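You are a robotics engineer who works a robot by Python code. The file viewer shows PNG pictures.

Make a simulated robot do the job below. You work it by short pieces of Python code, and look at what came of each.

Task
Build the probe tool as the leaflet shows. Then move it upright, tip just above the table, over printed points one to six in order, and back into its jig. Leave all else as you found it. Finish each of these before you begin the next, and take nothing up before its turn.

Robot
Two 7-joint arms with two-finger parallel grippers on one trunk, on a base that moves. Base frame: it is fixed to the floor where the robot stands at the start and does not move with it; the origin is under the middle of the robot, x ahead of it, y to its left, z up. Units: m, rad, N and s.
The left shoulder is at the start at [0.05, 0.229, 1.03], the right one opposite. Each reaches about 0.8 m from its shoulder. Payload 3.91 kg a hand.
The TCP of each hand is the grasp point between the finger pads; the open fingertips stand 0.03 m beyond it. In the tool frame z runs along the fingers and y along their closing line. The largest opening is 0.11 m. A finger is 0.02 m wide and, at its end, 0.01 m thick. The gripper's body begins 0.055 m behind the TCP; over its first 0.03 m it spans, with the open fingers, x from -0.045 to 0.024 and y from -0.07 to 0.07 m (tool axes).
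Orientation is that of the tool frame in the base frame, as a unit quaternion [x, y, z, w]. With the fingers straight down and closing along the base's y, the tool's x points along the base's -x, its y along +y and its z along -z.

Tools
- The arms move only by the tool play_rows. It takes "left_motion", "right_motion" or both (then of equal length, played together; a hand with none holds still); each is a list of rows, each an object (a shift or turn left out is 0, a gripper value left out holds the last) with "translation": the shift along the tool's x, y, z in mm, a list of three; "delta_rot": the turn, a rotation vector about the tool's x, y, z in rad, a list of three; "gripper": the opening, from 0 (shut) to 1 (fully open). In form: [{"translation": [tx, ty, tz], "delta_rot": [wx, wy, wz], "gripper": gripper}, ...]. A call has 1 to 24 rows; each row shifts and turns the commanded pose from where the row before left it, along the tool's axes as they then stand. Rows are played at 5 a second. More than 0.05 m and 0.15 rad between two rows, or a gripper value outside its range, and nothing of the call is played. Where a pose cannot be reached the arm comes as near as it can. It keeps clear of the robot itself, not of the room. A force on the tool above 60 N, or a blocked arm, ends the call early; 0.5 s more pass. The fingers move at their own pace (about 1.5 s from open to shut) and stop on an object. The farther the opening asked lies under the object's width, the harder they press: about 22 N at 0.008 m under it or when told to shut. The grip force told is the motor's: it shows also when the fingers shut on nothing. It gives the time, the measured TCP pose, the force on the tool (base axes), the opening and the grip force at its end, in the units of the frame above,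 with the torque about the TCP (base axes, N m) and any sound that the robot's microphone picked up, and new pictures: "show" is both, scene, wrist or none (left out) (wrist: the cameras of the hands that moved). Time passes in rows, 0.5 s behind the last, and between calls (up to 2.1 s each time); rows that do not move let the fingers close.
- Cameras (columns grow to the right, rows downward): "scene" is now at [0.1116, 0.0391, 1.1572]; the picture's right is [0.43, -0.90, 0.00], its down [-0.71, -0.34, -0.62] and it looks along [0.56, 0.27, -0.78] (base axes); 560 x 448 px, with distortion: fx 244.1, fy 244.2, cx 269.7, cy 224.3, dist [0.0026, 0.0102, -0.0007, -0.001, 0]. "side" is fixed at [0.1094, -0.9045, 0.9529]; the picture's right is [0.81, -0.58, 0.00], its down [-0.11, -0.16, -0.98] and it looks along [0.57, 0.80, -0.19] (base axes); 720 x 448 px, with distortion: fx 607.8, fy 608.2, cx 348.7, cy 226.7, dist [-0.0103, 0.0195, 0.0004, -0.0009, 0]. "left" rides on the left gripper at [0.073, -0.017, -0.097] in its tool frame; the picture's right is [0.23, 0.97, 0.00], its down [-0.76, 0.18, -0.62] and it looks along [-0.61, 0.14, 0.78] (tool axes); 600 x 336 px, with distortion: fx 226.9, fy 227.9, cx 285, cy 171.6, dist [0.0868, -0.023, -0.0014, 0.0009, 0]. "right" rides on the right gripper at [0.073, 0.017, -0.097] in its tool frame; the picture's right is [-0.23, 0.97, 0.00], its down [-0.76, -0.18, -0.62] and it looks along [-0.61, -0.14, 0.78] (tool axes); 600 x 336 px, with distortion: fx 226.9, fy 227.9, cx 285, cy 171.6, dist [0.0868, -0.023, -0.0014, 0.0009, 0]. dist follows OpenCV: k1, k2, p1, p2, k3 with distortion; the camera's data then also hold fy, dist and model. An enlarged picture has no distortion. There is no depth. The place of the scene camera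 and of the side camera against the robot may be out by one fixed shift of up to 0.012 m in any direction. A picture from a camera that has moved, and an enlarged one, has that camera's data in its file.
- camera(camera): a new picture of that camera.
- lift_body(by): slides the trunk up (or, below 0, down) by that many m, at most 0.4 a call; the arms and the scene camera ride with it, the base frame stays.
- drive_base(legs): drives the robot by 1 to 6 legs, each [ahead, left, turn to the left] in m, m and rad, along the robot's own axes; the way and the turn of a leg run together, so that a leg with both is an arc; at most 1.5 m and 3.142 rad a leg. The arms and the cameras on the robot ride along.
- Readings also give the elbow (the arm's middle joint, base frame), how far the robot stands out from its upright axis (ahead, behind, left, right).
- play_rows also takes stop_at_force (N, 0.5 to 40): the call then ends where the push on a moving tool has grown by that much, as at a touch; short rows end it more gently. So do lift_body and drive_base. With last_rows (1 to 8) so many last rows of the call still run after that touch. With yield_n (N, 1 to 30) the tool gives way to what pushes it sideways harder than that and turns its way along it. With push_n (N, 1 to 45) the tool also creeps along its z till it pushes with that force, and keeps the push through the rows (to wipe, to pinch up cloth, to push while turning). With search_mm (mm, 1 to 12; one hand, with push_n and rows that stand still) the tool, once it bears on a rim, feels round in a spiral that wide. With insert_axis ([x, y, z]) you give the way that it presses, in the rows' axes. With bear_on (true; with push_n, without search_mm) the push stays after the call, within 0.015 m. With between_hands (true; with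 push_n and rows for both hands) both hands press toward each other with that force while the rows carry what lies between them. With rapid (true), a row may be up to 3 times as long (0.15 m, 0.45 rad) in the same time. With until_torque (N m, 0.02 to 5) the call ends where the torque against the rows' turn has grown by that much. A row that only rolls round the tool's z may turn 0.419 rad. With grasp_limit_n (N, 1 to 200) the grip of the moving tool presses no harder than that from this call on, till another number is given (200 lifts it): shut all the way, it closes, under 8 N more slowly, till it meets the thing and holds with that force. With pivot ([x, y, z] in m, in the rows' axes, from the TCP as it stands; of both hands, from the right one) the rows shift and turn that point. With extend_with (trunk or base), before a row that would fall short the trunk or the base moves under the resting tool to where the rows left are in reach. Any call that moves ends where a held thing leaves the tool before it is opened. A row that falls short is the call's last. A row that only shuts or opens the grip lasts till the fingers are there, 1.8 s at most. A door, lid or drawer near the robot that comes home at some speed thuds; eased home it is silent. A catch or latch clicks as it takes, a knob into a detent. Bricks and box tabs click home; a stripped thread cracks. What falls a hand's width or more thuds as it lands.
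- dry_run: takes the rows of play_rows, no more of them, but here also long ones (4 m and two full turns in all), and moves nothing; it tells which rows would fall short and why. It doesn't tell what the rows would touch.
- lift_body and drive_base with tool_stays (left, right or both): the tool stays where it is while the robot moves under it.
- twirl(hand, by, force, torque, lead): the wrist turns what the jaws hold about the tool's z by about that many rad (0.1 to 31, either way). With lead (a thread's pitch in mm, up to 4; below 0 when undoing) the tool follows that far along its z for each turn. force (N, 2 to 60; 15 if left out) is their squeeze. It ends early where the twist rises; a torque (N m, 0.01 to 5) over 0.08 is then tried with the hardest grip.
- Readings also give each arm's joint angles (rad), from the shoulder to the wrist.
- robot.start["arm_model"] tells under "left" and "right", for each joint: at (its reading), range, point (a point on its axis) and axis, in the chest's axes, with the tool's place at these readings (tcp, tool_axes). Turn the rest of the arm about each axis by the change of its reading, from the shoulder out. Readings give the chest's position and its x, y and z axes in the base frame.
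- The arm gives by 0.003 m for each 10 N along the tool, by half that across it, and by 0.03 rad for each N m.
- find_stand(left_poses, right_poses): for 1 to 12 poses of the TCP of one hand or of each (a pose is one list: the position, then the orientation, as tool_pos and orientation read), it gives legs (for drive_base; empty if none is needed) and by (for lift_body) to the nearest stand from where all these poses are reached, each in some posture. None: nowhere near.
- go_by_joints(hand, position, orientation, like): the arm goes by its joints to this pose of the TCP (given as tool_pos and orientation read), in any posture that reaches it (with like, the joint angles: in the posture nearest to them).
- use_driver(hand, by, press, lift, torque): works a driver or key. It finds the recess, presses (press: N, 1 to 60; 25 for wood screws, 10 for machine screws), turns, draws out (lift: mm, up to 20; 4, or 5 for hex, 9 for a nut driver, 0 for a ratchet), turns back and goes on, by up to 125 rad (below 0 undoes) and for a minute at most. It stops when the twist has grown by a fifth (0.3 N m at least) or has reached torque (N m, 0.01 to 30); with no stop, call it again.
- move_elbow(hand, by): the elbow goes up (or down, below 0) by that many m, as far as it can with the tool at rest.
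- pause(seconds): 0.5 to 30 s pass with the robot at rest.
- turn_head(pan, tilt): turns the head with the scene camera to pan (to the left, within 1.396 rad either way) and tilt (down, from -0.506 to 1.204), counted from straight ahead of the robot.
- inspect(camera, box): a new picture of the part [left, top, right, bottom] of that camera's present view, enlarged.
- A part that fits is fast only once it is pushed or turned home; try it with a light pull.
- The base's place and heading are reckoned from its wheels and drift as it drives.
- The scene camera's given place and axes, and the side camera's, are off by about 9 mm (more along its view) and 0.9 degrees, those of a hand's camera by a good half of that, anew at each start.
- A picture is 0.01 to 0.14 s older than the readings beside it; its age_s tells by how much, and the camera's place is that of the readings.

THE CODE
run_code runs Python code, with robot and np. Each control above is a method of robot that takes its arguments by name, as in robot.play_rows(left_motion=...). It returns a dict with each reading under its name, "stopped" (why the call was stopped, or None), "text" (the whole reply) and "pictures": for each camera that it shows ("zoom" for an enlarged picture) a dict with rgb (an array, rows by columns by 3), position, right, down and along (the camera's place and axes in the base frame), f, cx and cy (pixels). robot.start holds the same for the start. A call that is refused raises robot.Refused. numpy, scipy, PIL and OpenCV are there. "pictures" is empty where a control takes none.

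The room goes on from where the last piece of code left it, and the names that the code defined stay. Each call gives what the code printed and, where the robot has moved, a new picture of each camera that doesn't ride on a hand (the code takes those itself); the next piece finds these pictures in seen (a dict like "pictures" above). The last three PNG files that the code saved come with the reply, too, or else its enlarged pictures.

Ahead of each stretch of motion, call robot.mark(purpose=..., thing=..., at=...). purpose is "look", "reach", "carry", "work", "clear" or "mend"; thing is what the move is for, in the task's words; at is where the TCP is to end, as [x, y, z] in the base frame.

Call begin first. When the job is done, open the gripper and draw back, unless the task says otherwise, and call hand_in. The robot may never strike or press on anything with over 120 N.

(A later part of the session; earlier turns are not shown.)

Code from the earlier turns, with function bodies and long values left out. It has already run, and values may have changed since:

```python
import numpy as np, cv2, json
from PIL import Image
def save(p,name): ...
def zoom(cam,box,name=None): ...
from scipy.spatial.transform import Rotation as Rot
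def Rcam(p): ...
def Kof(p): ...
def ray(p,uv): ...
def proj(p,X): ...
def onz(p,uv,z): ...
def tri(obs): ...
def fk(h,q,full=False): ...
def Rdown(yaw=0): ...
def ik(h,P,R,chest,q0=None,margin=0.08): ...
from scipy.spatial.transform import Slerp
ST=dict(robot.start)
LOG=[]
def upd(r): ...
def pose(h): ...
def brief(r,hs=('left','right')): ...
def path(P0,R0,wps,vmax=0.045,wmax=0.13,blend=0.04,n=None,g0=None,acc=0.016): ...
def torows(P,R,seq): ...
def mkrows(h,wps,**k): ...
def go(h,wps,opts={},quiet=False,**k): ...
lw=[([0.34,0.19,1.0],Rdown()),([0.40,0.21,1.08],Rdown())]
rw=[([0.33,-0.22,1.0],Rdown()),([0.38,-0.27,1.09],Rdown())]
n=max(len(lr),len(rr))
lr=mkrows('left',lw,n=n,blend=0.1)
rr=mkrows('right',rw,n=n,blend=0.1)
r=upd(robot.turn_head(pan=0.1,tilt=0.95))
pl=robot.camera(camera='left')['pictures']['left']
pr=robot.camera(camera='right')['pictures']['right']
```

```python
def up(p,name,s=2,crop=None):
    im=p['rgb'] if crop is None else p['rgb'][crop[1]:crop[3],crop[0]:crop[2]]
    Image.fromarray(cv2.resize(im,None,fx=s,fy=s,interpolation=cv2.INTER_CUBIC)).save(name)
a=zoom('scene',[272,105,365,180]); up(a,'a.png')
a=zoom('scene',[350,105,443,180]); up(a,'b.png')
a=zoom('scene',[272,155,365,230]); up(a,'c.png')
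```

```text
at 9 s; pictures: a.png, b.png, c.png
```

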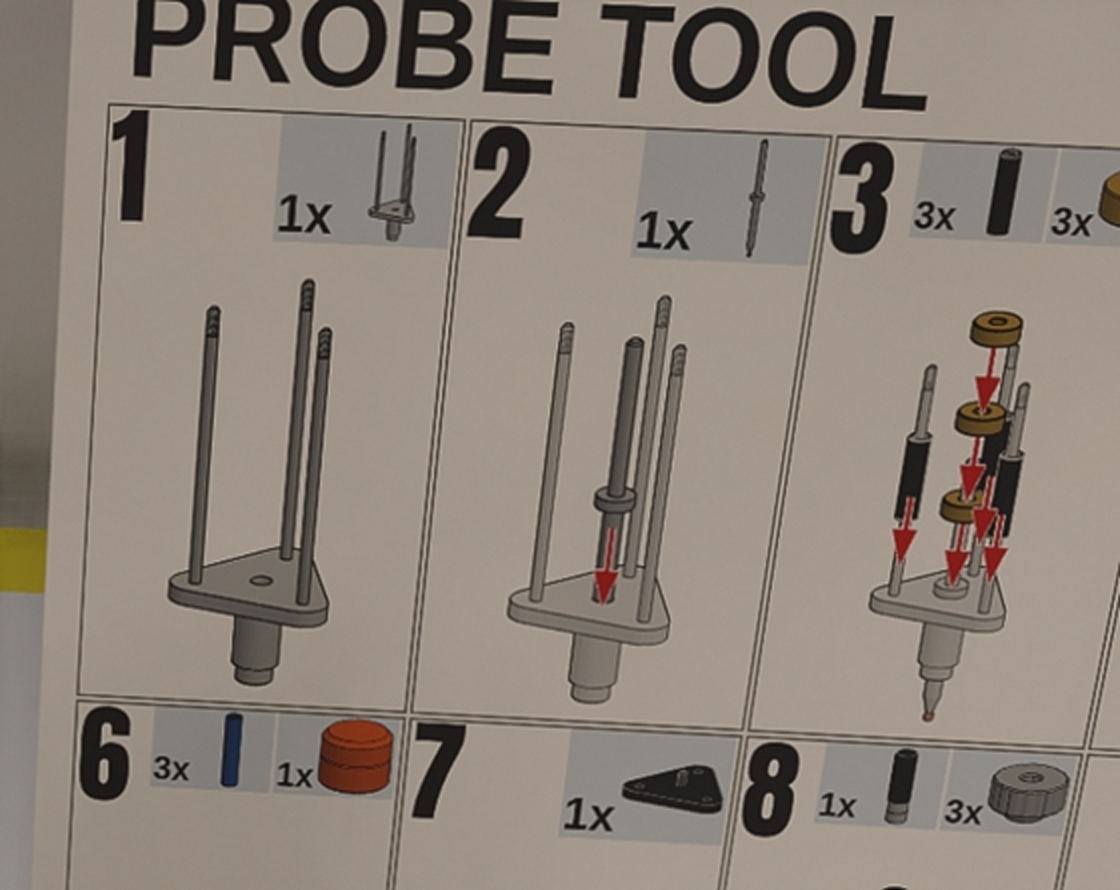

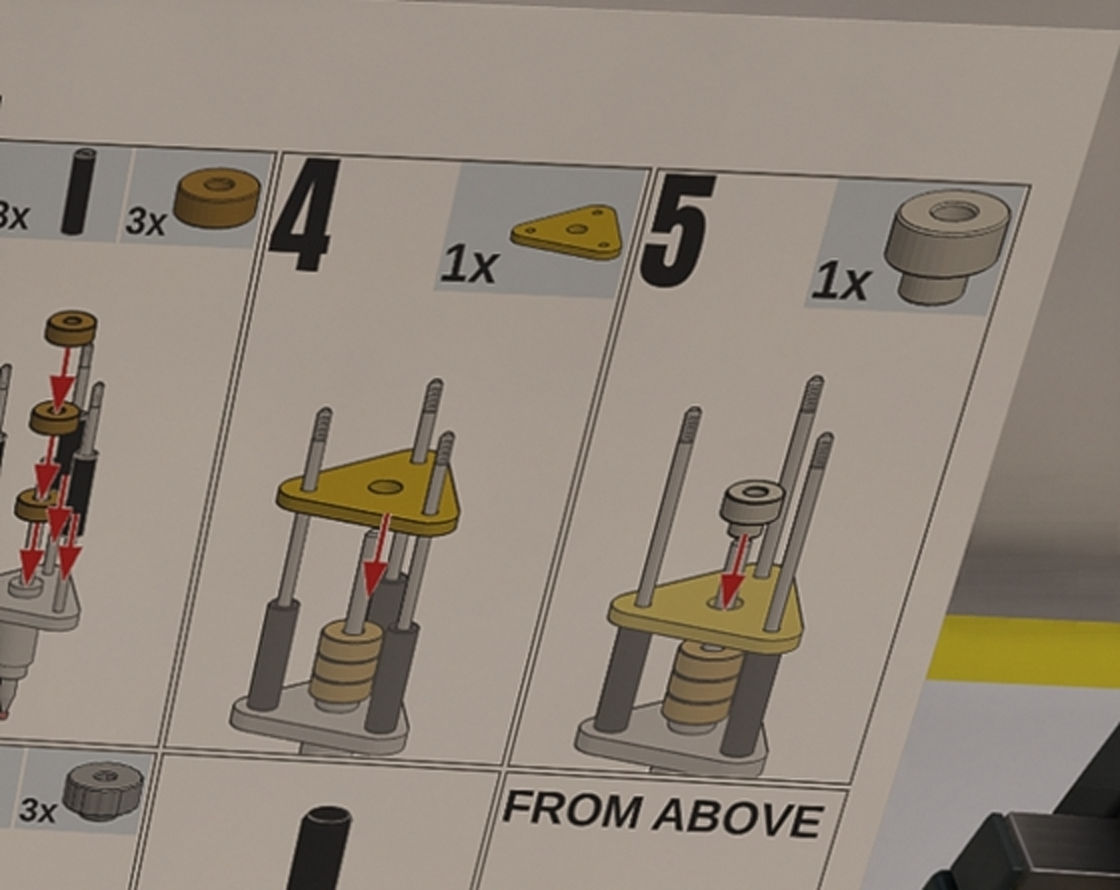

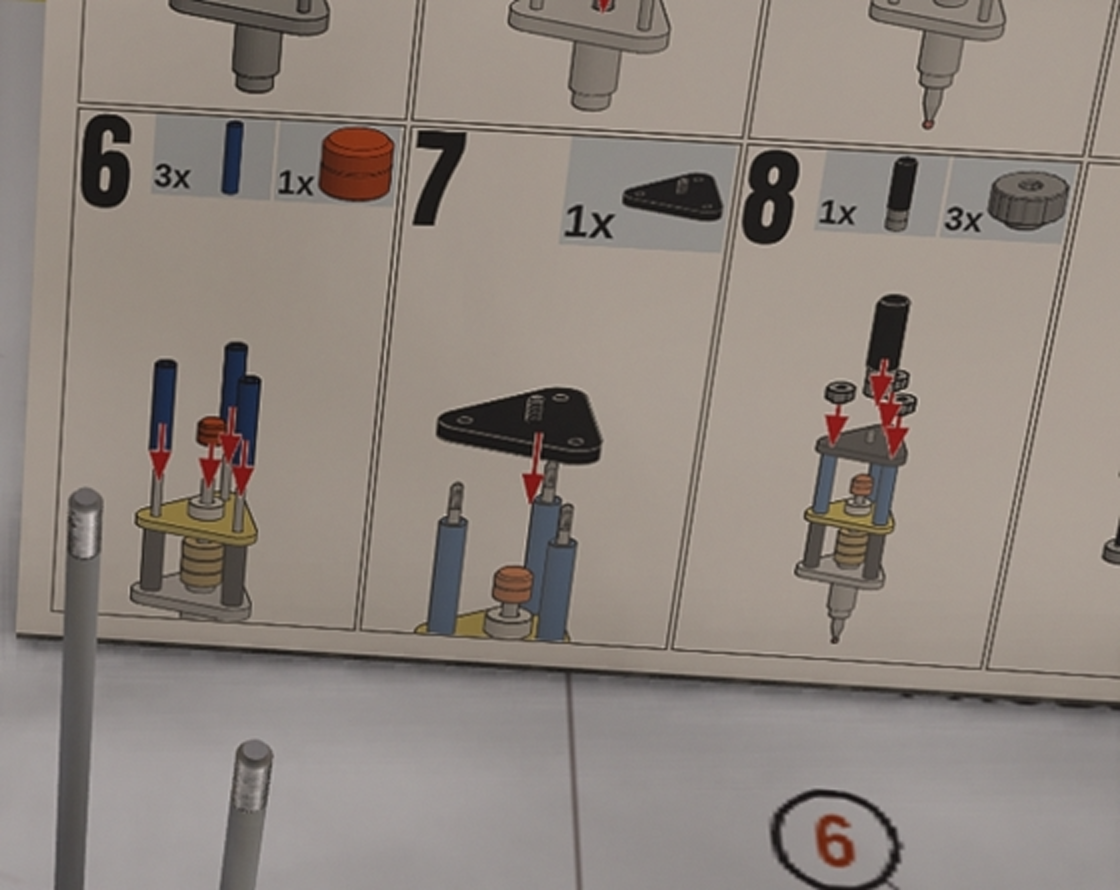

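```python
import time
SZ={'scene':(560,448),'side':(720,448),'left':(600,336),'right':(600,336)}
def full(cam): return robot.camera(camera=cam)['pictures'][cam]
def zat(cam,uv,m=6):
    W,H=SZ[cam];w,h=W/m,H/m
    x=float(np.clip(uv[0]-w/2,0,W-w));y=float(np.clip(uv[1]-h/2,0,H-h))
    p=zoom(cam,[int(round(x)),int(round(y)),int(round(x))+int(w),int(round(y))+int(h)]);p['cam']=cam;return p
def sheet(ims,name,cols=2,s=1,ticks=50,gain=None):
    out=[]
    for im in ims:
        im=im['rgb'] if isinstance(im,dict) else im
        if gain: im=(255*(im/255.)**gain).astype(np.uint8)
        im=cv2.resize(im,None,fx=s,fy=s,interpolation=cv2.INTER_CUBIC) if s!=1 else im.copy()
        out.append(im)
    H=max(i.shape[0] for i in out);W=max(i.shape[1] for i in out);rows=(len(out)+cols-1)//cols
    M=np.zeros((rows*H,cols*W,3),np.uint8)
    for k,im in enumerate(out): M[k//cols*H:k//cols*H+im.shape[0],k%cols*W:k%cols*W+im.shape[1]]=im
    Image.fromarray(M).save(name);return W,H
t=time.time()
A={}
A['s_jig']=zat('scene',(277,235));A['s_tray']=zat('scene',(195,265));A['s_tray2']=zat('scene',(135,248));A['s_shaft']=zat('scene',(205,200))
print(time.time()-t,[(a['f'],a['cx'],a['cy'],a['rgb'].shape) for a in A.values()])
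up(A['s_jig'],'a.png');up(A['s_tray'],'b.png');up(A['s_tray2'],'c.png')
```

```text
2.9511492252349854 [(1470.5, 238.8, 158.0, (445, 560, 3)), (1470.5, 732.0, -22.6, (445, 560, 3)), (1472.1, 1091.2, 79.8, (445, 560, 3)), (1472.1, 672.2, 368.9, (445, 560, 3))]
at 9 s; pictures: a.png, b.png, c.png
```

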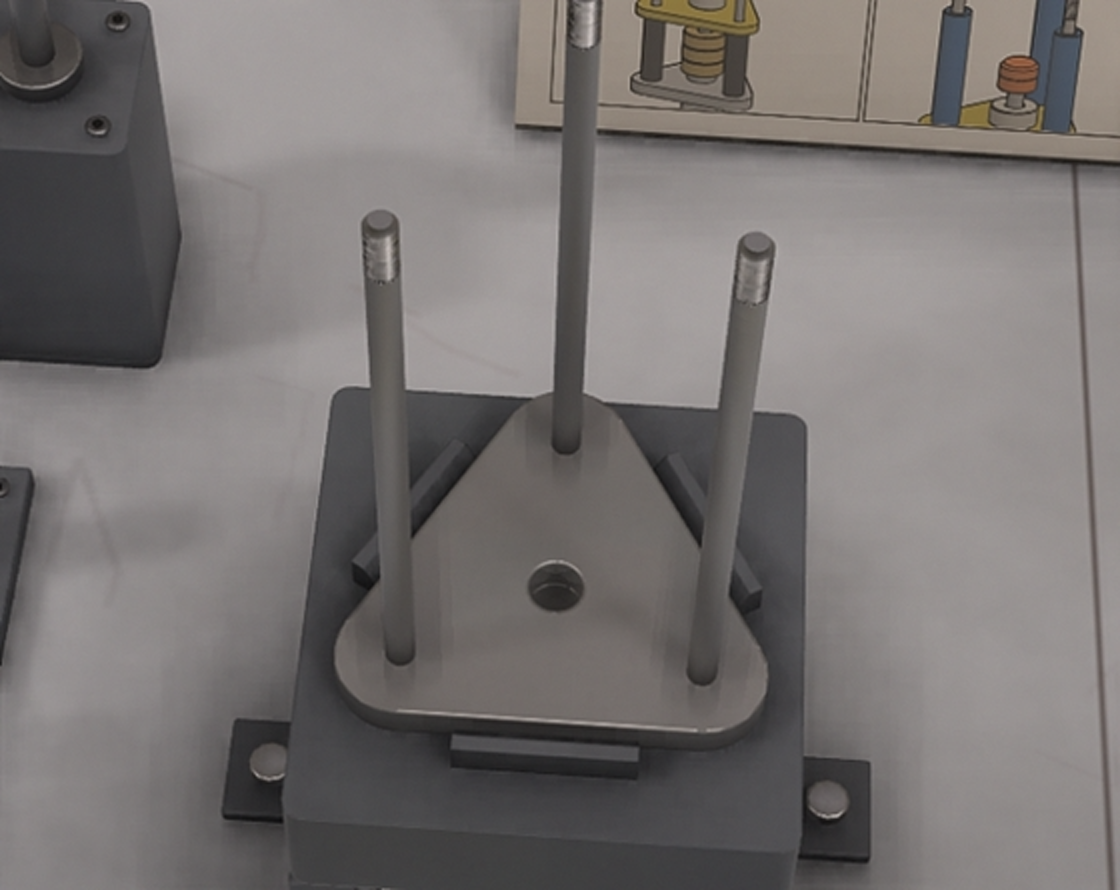

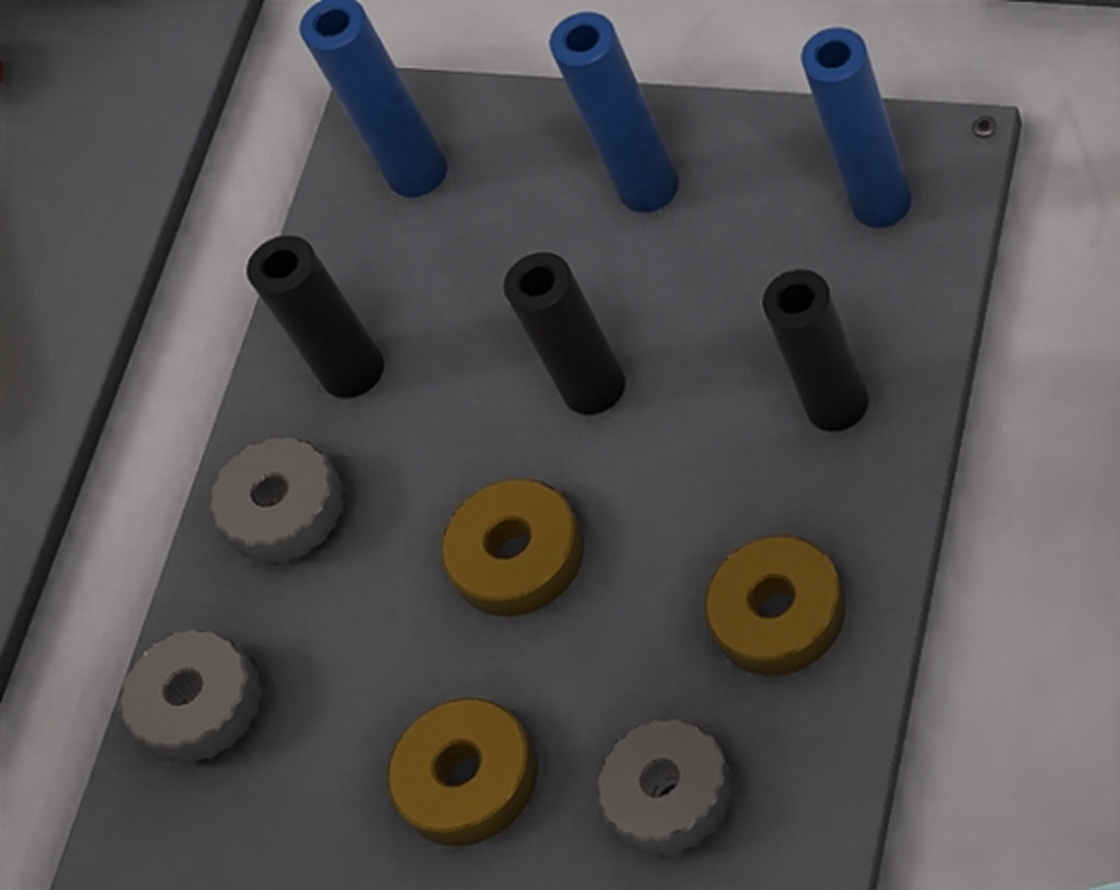

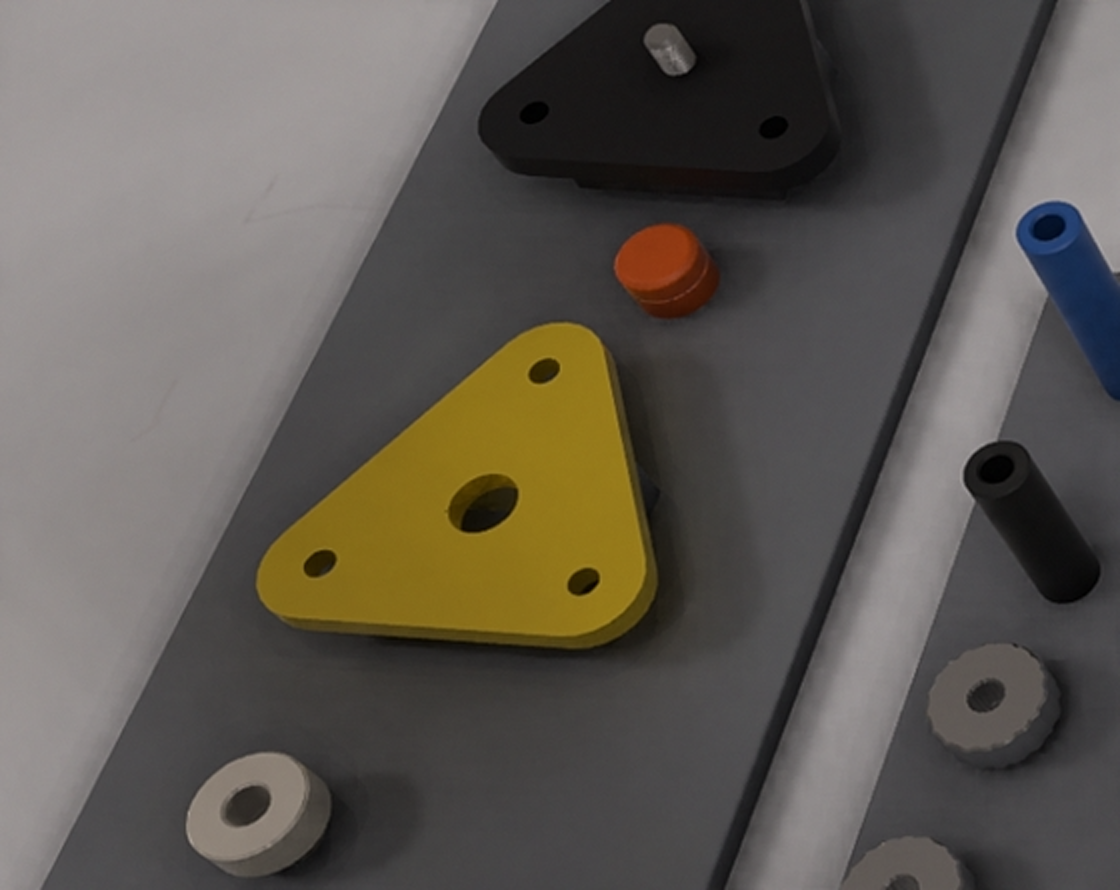

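```python
OBS=[]  # (picture, name, uv)
def ob(p,s=2,off=(0,0),**pts):
    for n,uv in pts.items():
        OBS[:]=[o for o in OBS if not(o[0] is p and o[1]==n)]
        OBS.append((p,n,(np.array(uv,float)-off+0.5)/s-0.5))
ob(A['s_jig'],rodL=(379.5,219),rodR=(757,242),hole=(556,586),hs1=(118,19),hs2=(97,124))
ob(A['s_tray'],blu1=(332,22),blu2=(582,38),blu3=(833,54),blk1=(280,263),blk2=(537,281),blk3=(796,298),nut1=(269,490),nut2=(182,686),nut3=(660,777),br1=(507,537),br2=(456,762),br3=(770,596),ts1=(984,125))
ob(A['s_tray2'],yL=(320,563),yR=(583,581.5),yB=(544,370.5),yC=(483,503),bush=(246,805),cap=(660,258),kL=(534,112),kR=(773,127),blu1=(1048,227),blk1=(997,469),nut1=(986,694))
A['l_tray']=zat('left',(300,70),3.5);A['l_tray2']=zat('left',(425,75),3);A['l_jig']=zat('left',(90,50),3);A['l_shaft']=zat('left',(228,150),4)
up(A['l_tray'],'a.png');up(A['l_tray2'],'b.png');up(A['l_jig'],'c.png')
```

```text
at 9 s; pictures: a.png, b.png, c.png
```

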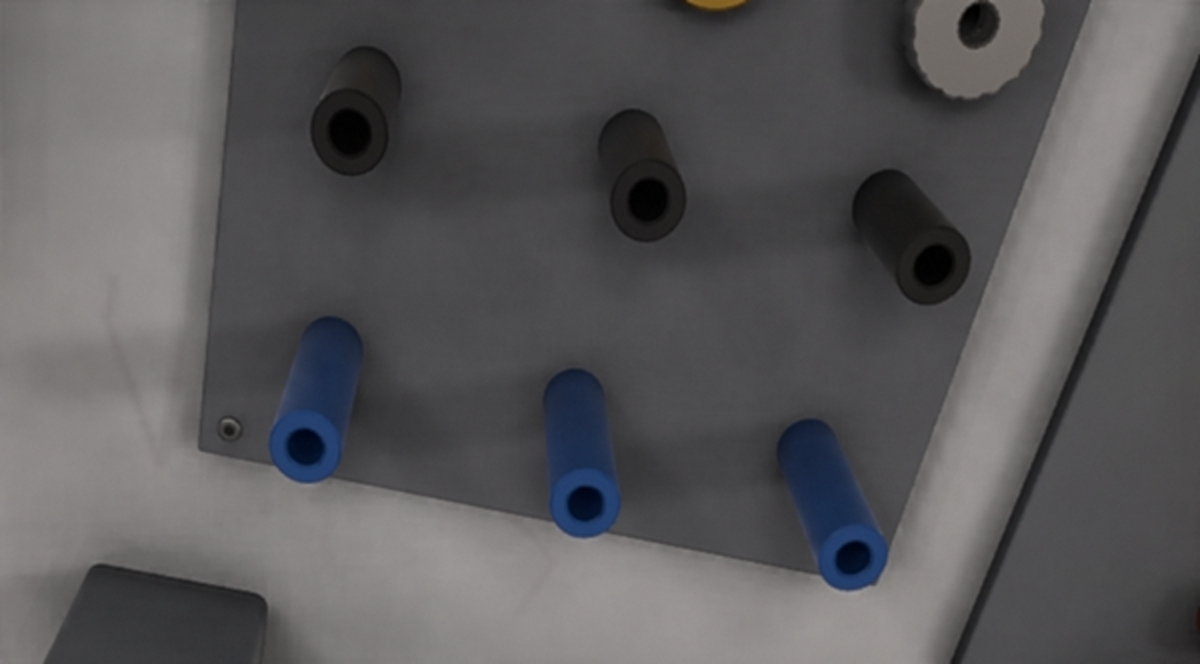

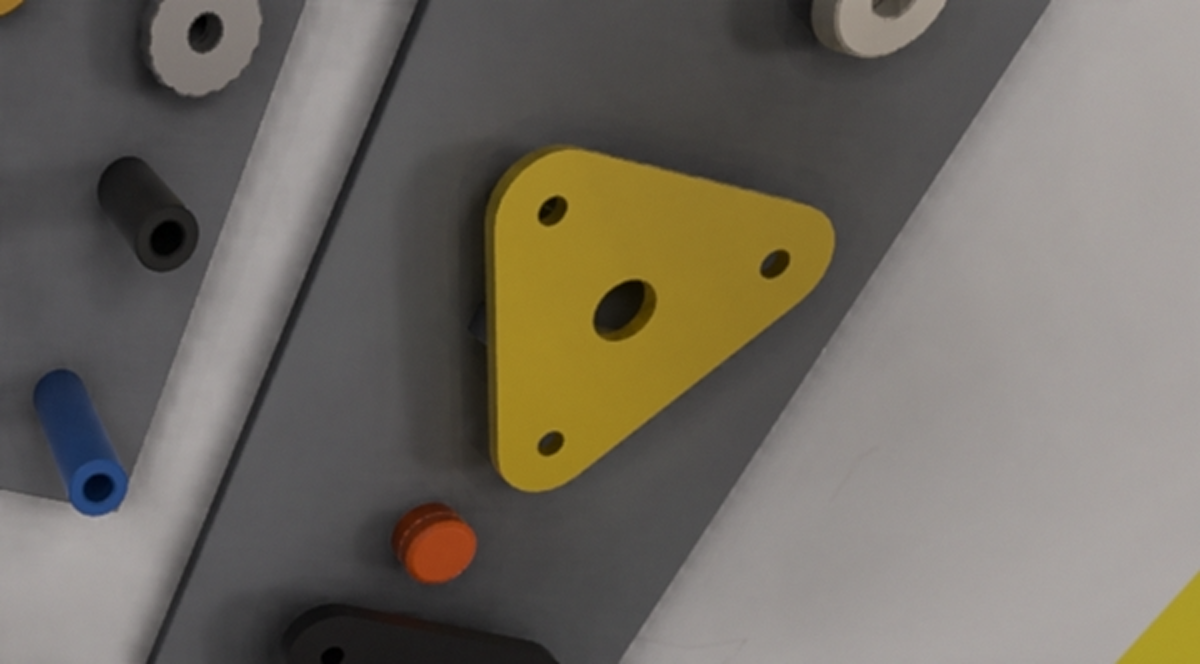

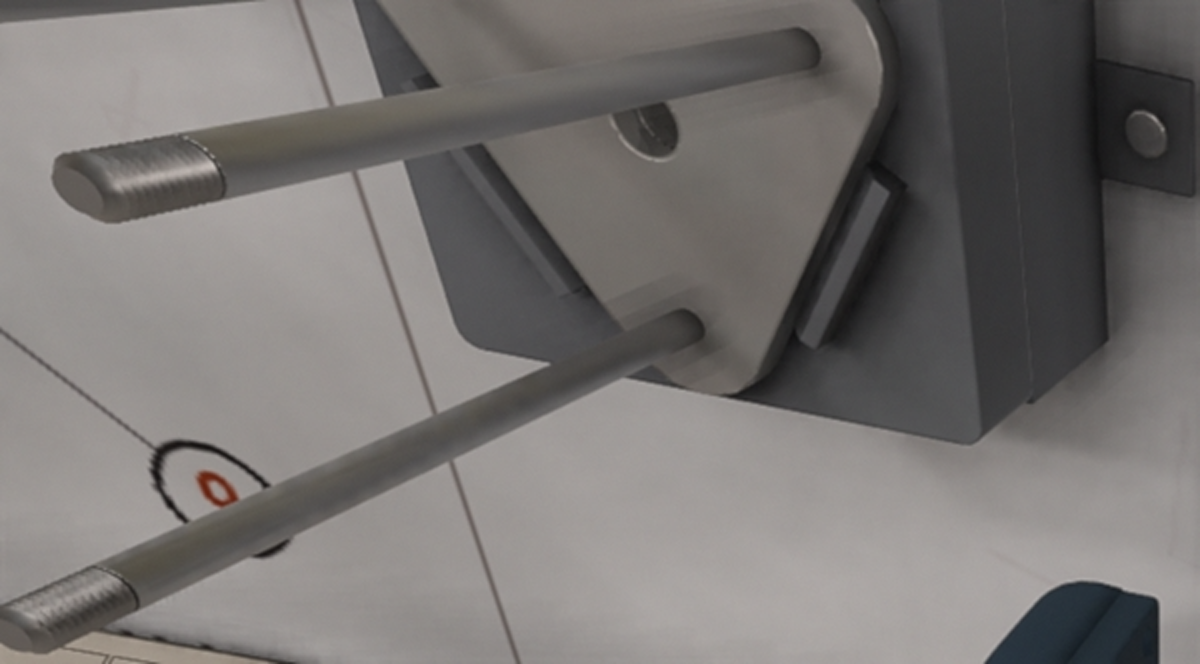

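```python
A['s_pts']=zat('scene',(398,268),4)
up(A['l_shaft'],'a.png');up(A['s_shaft'],'b.png');up(A['s_pts'],'c.png')
```

```text
at 9 s; pictures: a.png, b.png, c.png
```

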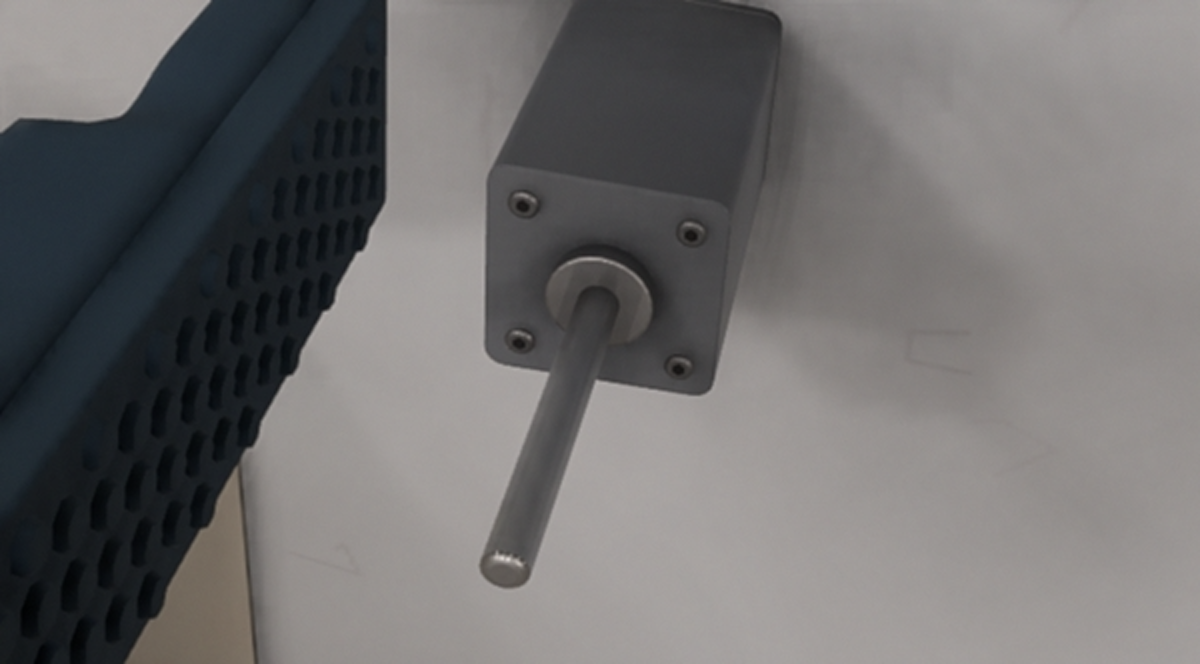

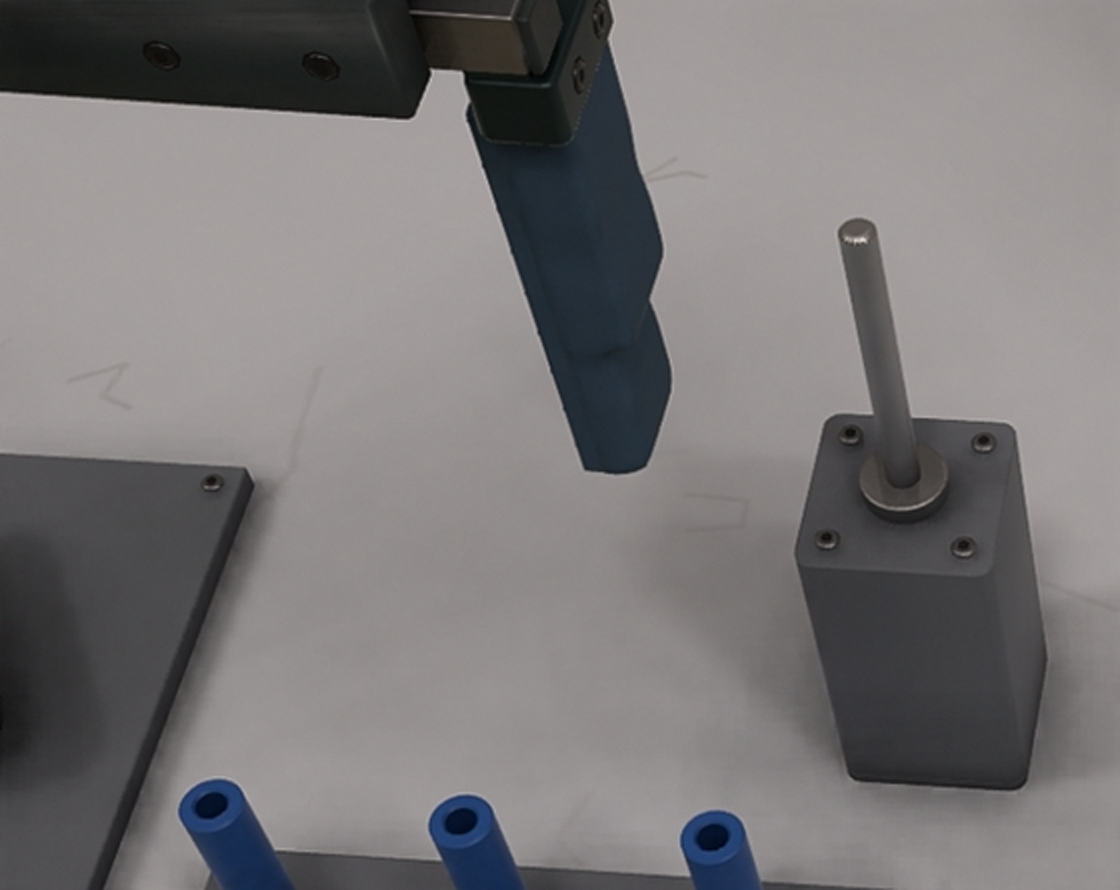

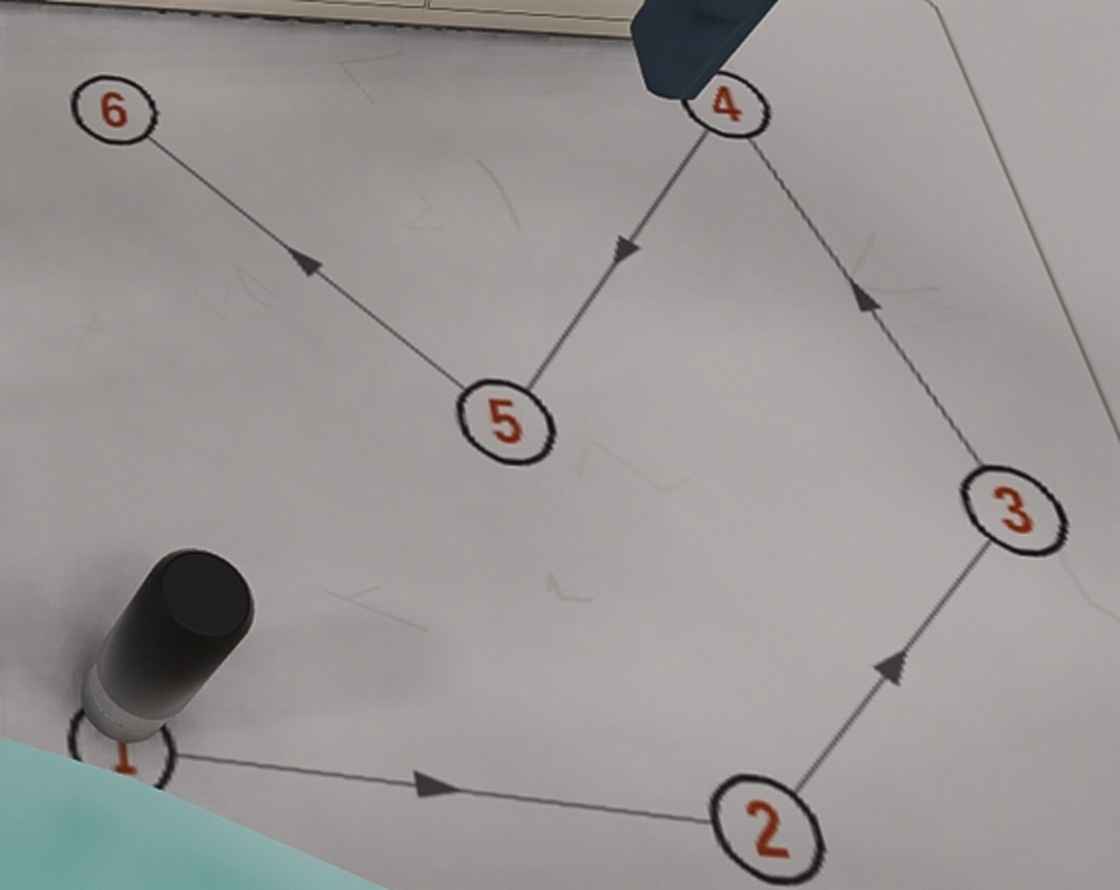

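```python
A['d_tray']=zat('side',(235,178),5.5);A['d_rods']=zat('side',(335,85));A['d_base']=zat('side',(340,150))
up(A['d_tray'],'a.png');up(A['d_rods'],'b.png');up(A['d_base'],'c.png')
```

```text
at 9 s; pictures: a.png, b.png, c.png
```

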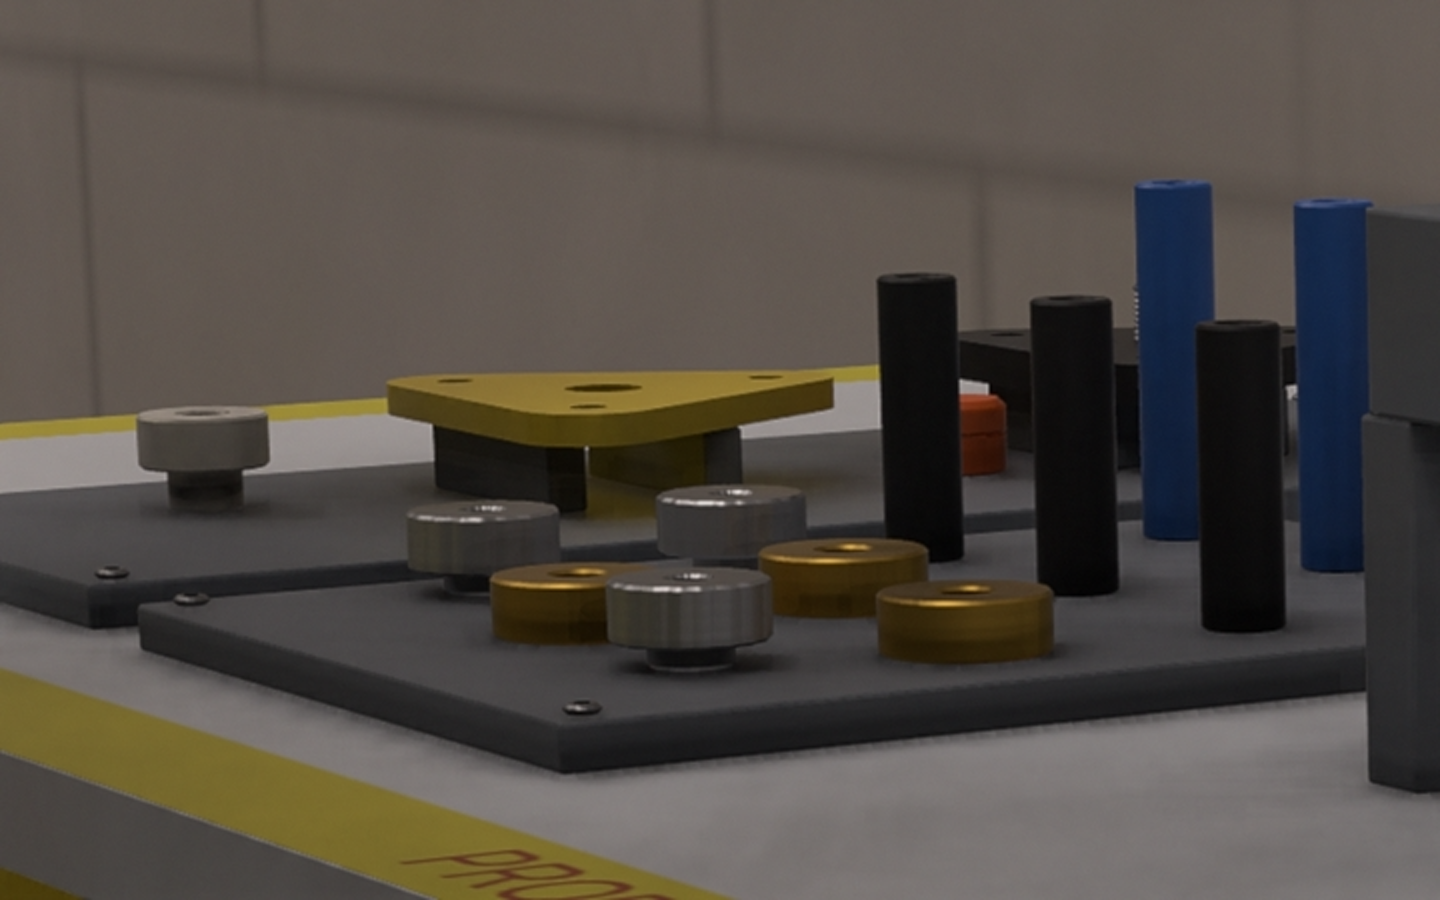

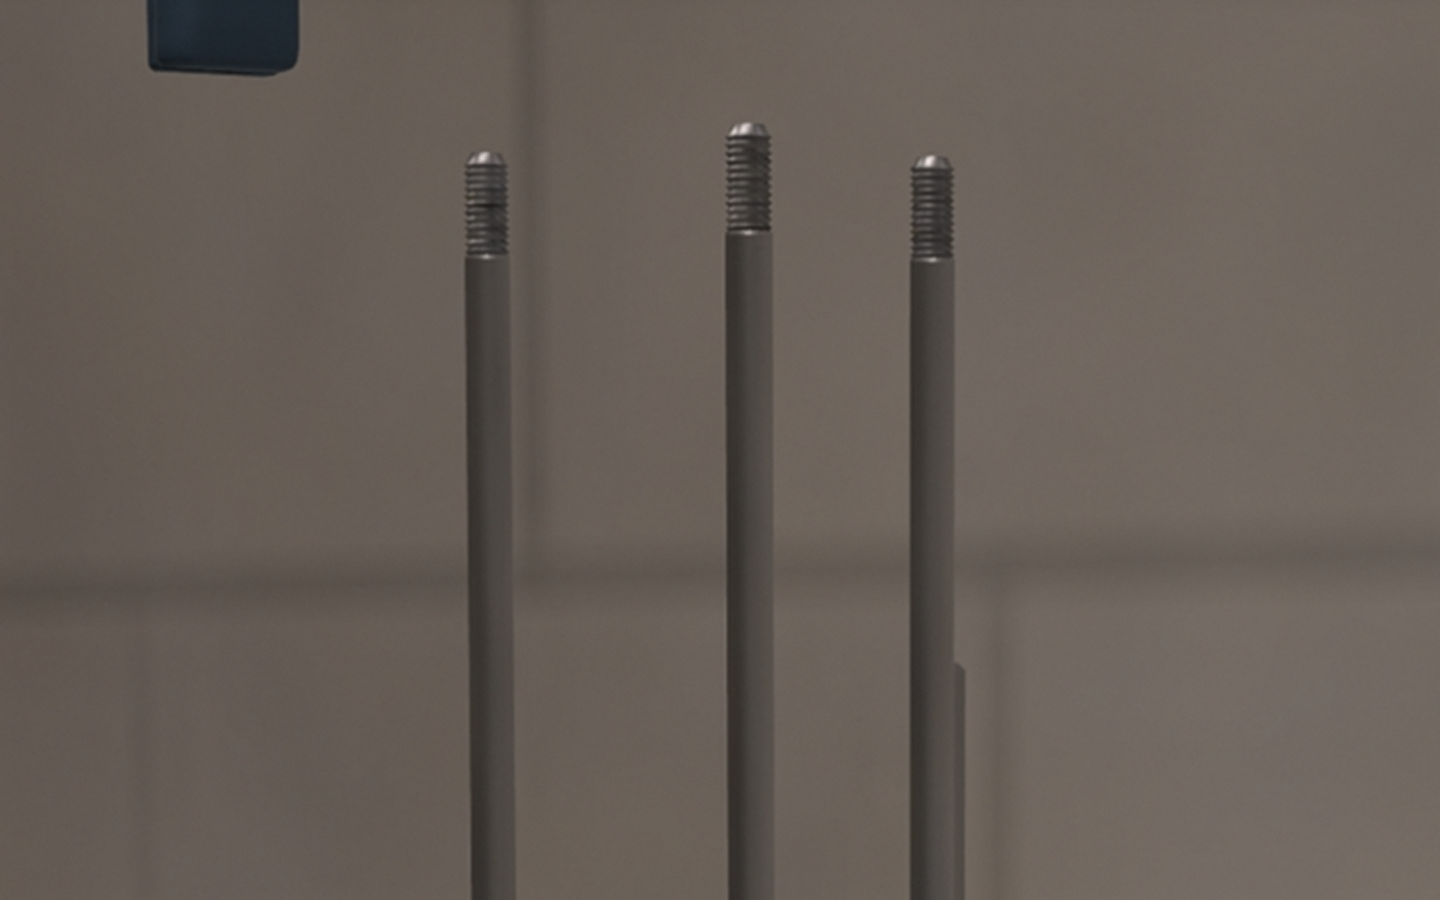

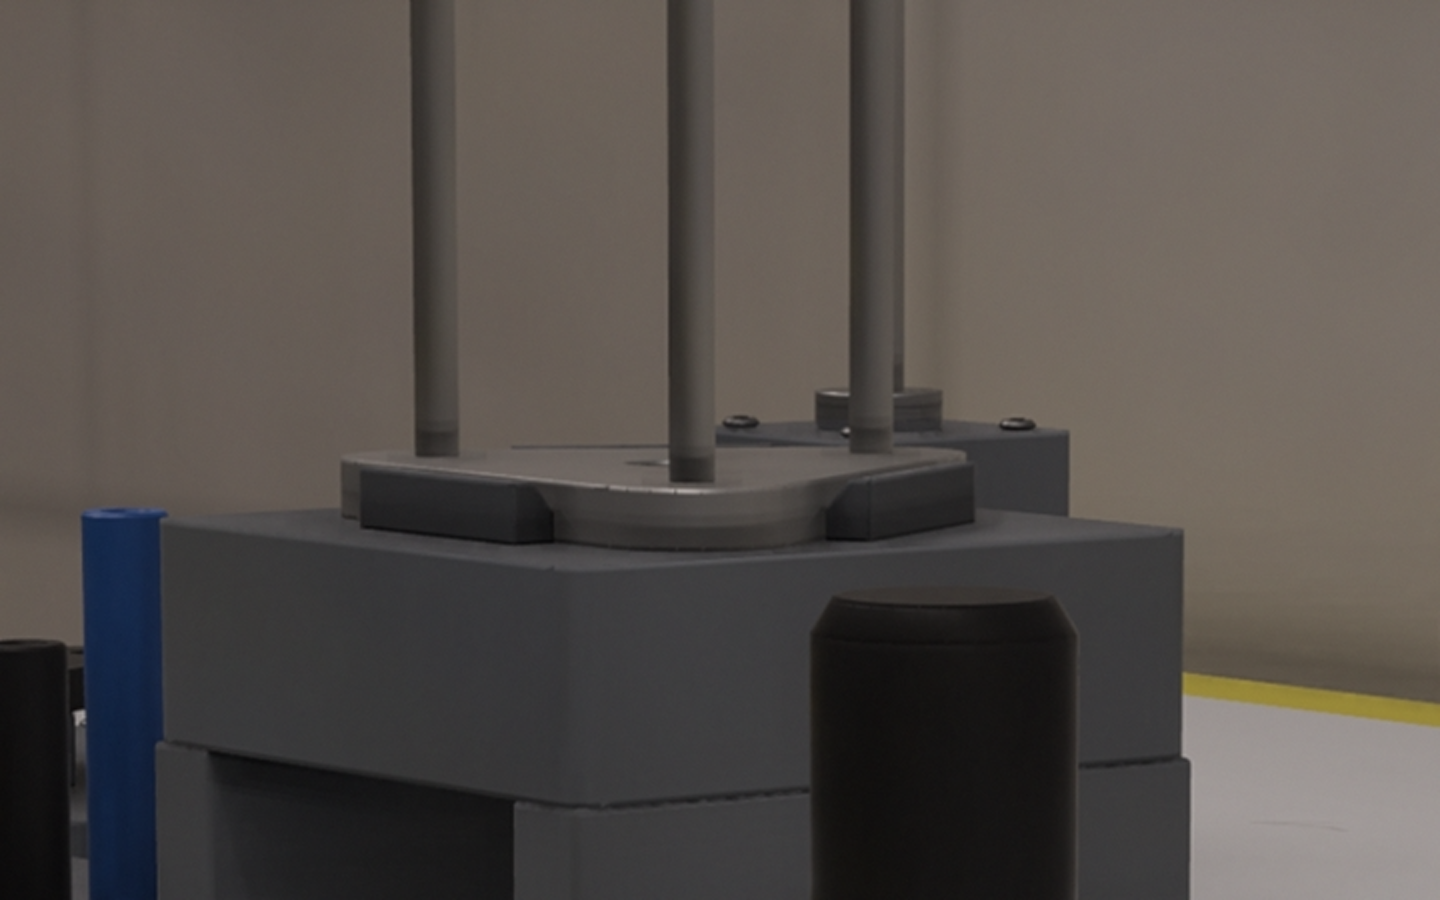

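```python
ob(A['l_tray'],blk3=(350,132),blk2=(648.5,200),blk1=(933,265),blu3=(305.5,446.5),blu2=(585,503),blu1=(853.5,557),ts1=(229,429),nut1=(979,25))
ob(A['l_tray2'],nut1=(205.5,32),blk1=(167.5,238),blu1=(98,487.5),yR=(552.5,210),yL=(775,264),yB=(551,443),yC=(625,310),cap=(440.5,551))
ob(A['l_jig'],rodL=(78,190),hole=(645,127))
ob(A['l_shaft'],hs2=(522,205),hs3=(691,235),hs1=(519,342),hs4=(678,369),shaft=(505,571),collar=(599,300))
ob(A['s_shaft'],hs4=(850,433),hs1=(984,440),hs3=(826,538),hs2=(963,545),shaft=(857,231),collar=(904,477),blu1=(212,806),blu2=(461,822),blu3=(713,838))
ob(A['s_pts'],p6=(114,109.5),p5=(505.5,422),p4=(726,104),p3=(1014,510.5),p2=(767,829),p1=(122,749),handle=(206,595))
ob(A['d_tray'],bush=(203,413),yL=(454,381),yR=(588,406.5),yB=(765,377),yC=(603,387.5),blk1=(916.5,277),blk2=(1071,300),blk3=(1237.5,324),blu1=(1173,184),blu2=(1334,203),nut1=(731,493),nut2=(482,509),nut3=(689,577),br1=(843,548),br2=(576,572),br3=(965,590))
ob(A['d_rods'],rodL=(486,152),rodR=(748,123),rodB=(932,155))
ob(A['d_base'],hs1=(1017,419),hs3=(741,417),collar=(879,392),handle=(944,595),hole=(663,463))
A['r_pts']=zat('right',(275,115),2.8);A['d_pts']=zat('side',(545,240),3);A['d_fin']=zat('side',(275,35))
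up(A['r_pts'],'a.png');up(A['d_pts'],'b.png');up(A['d_fin'],'c.png')
```

```text
at 9 s; pictures: a.png, b.png, c.png
```

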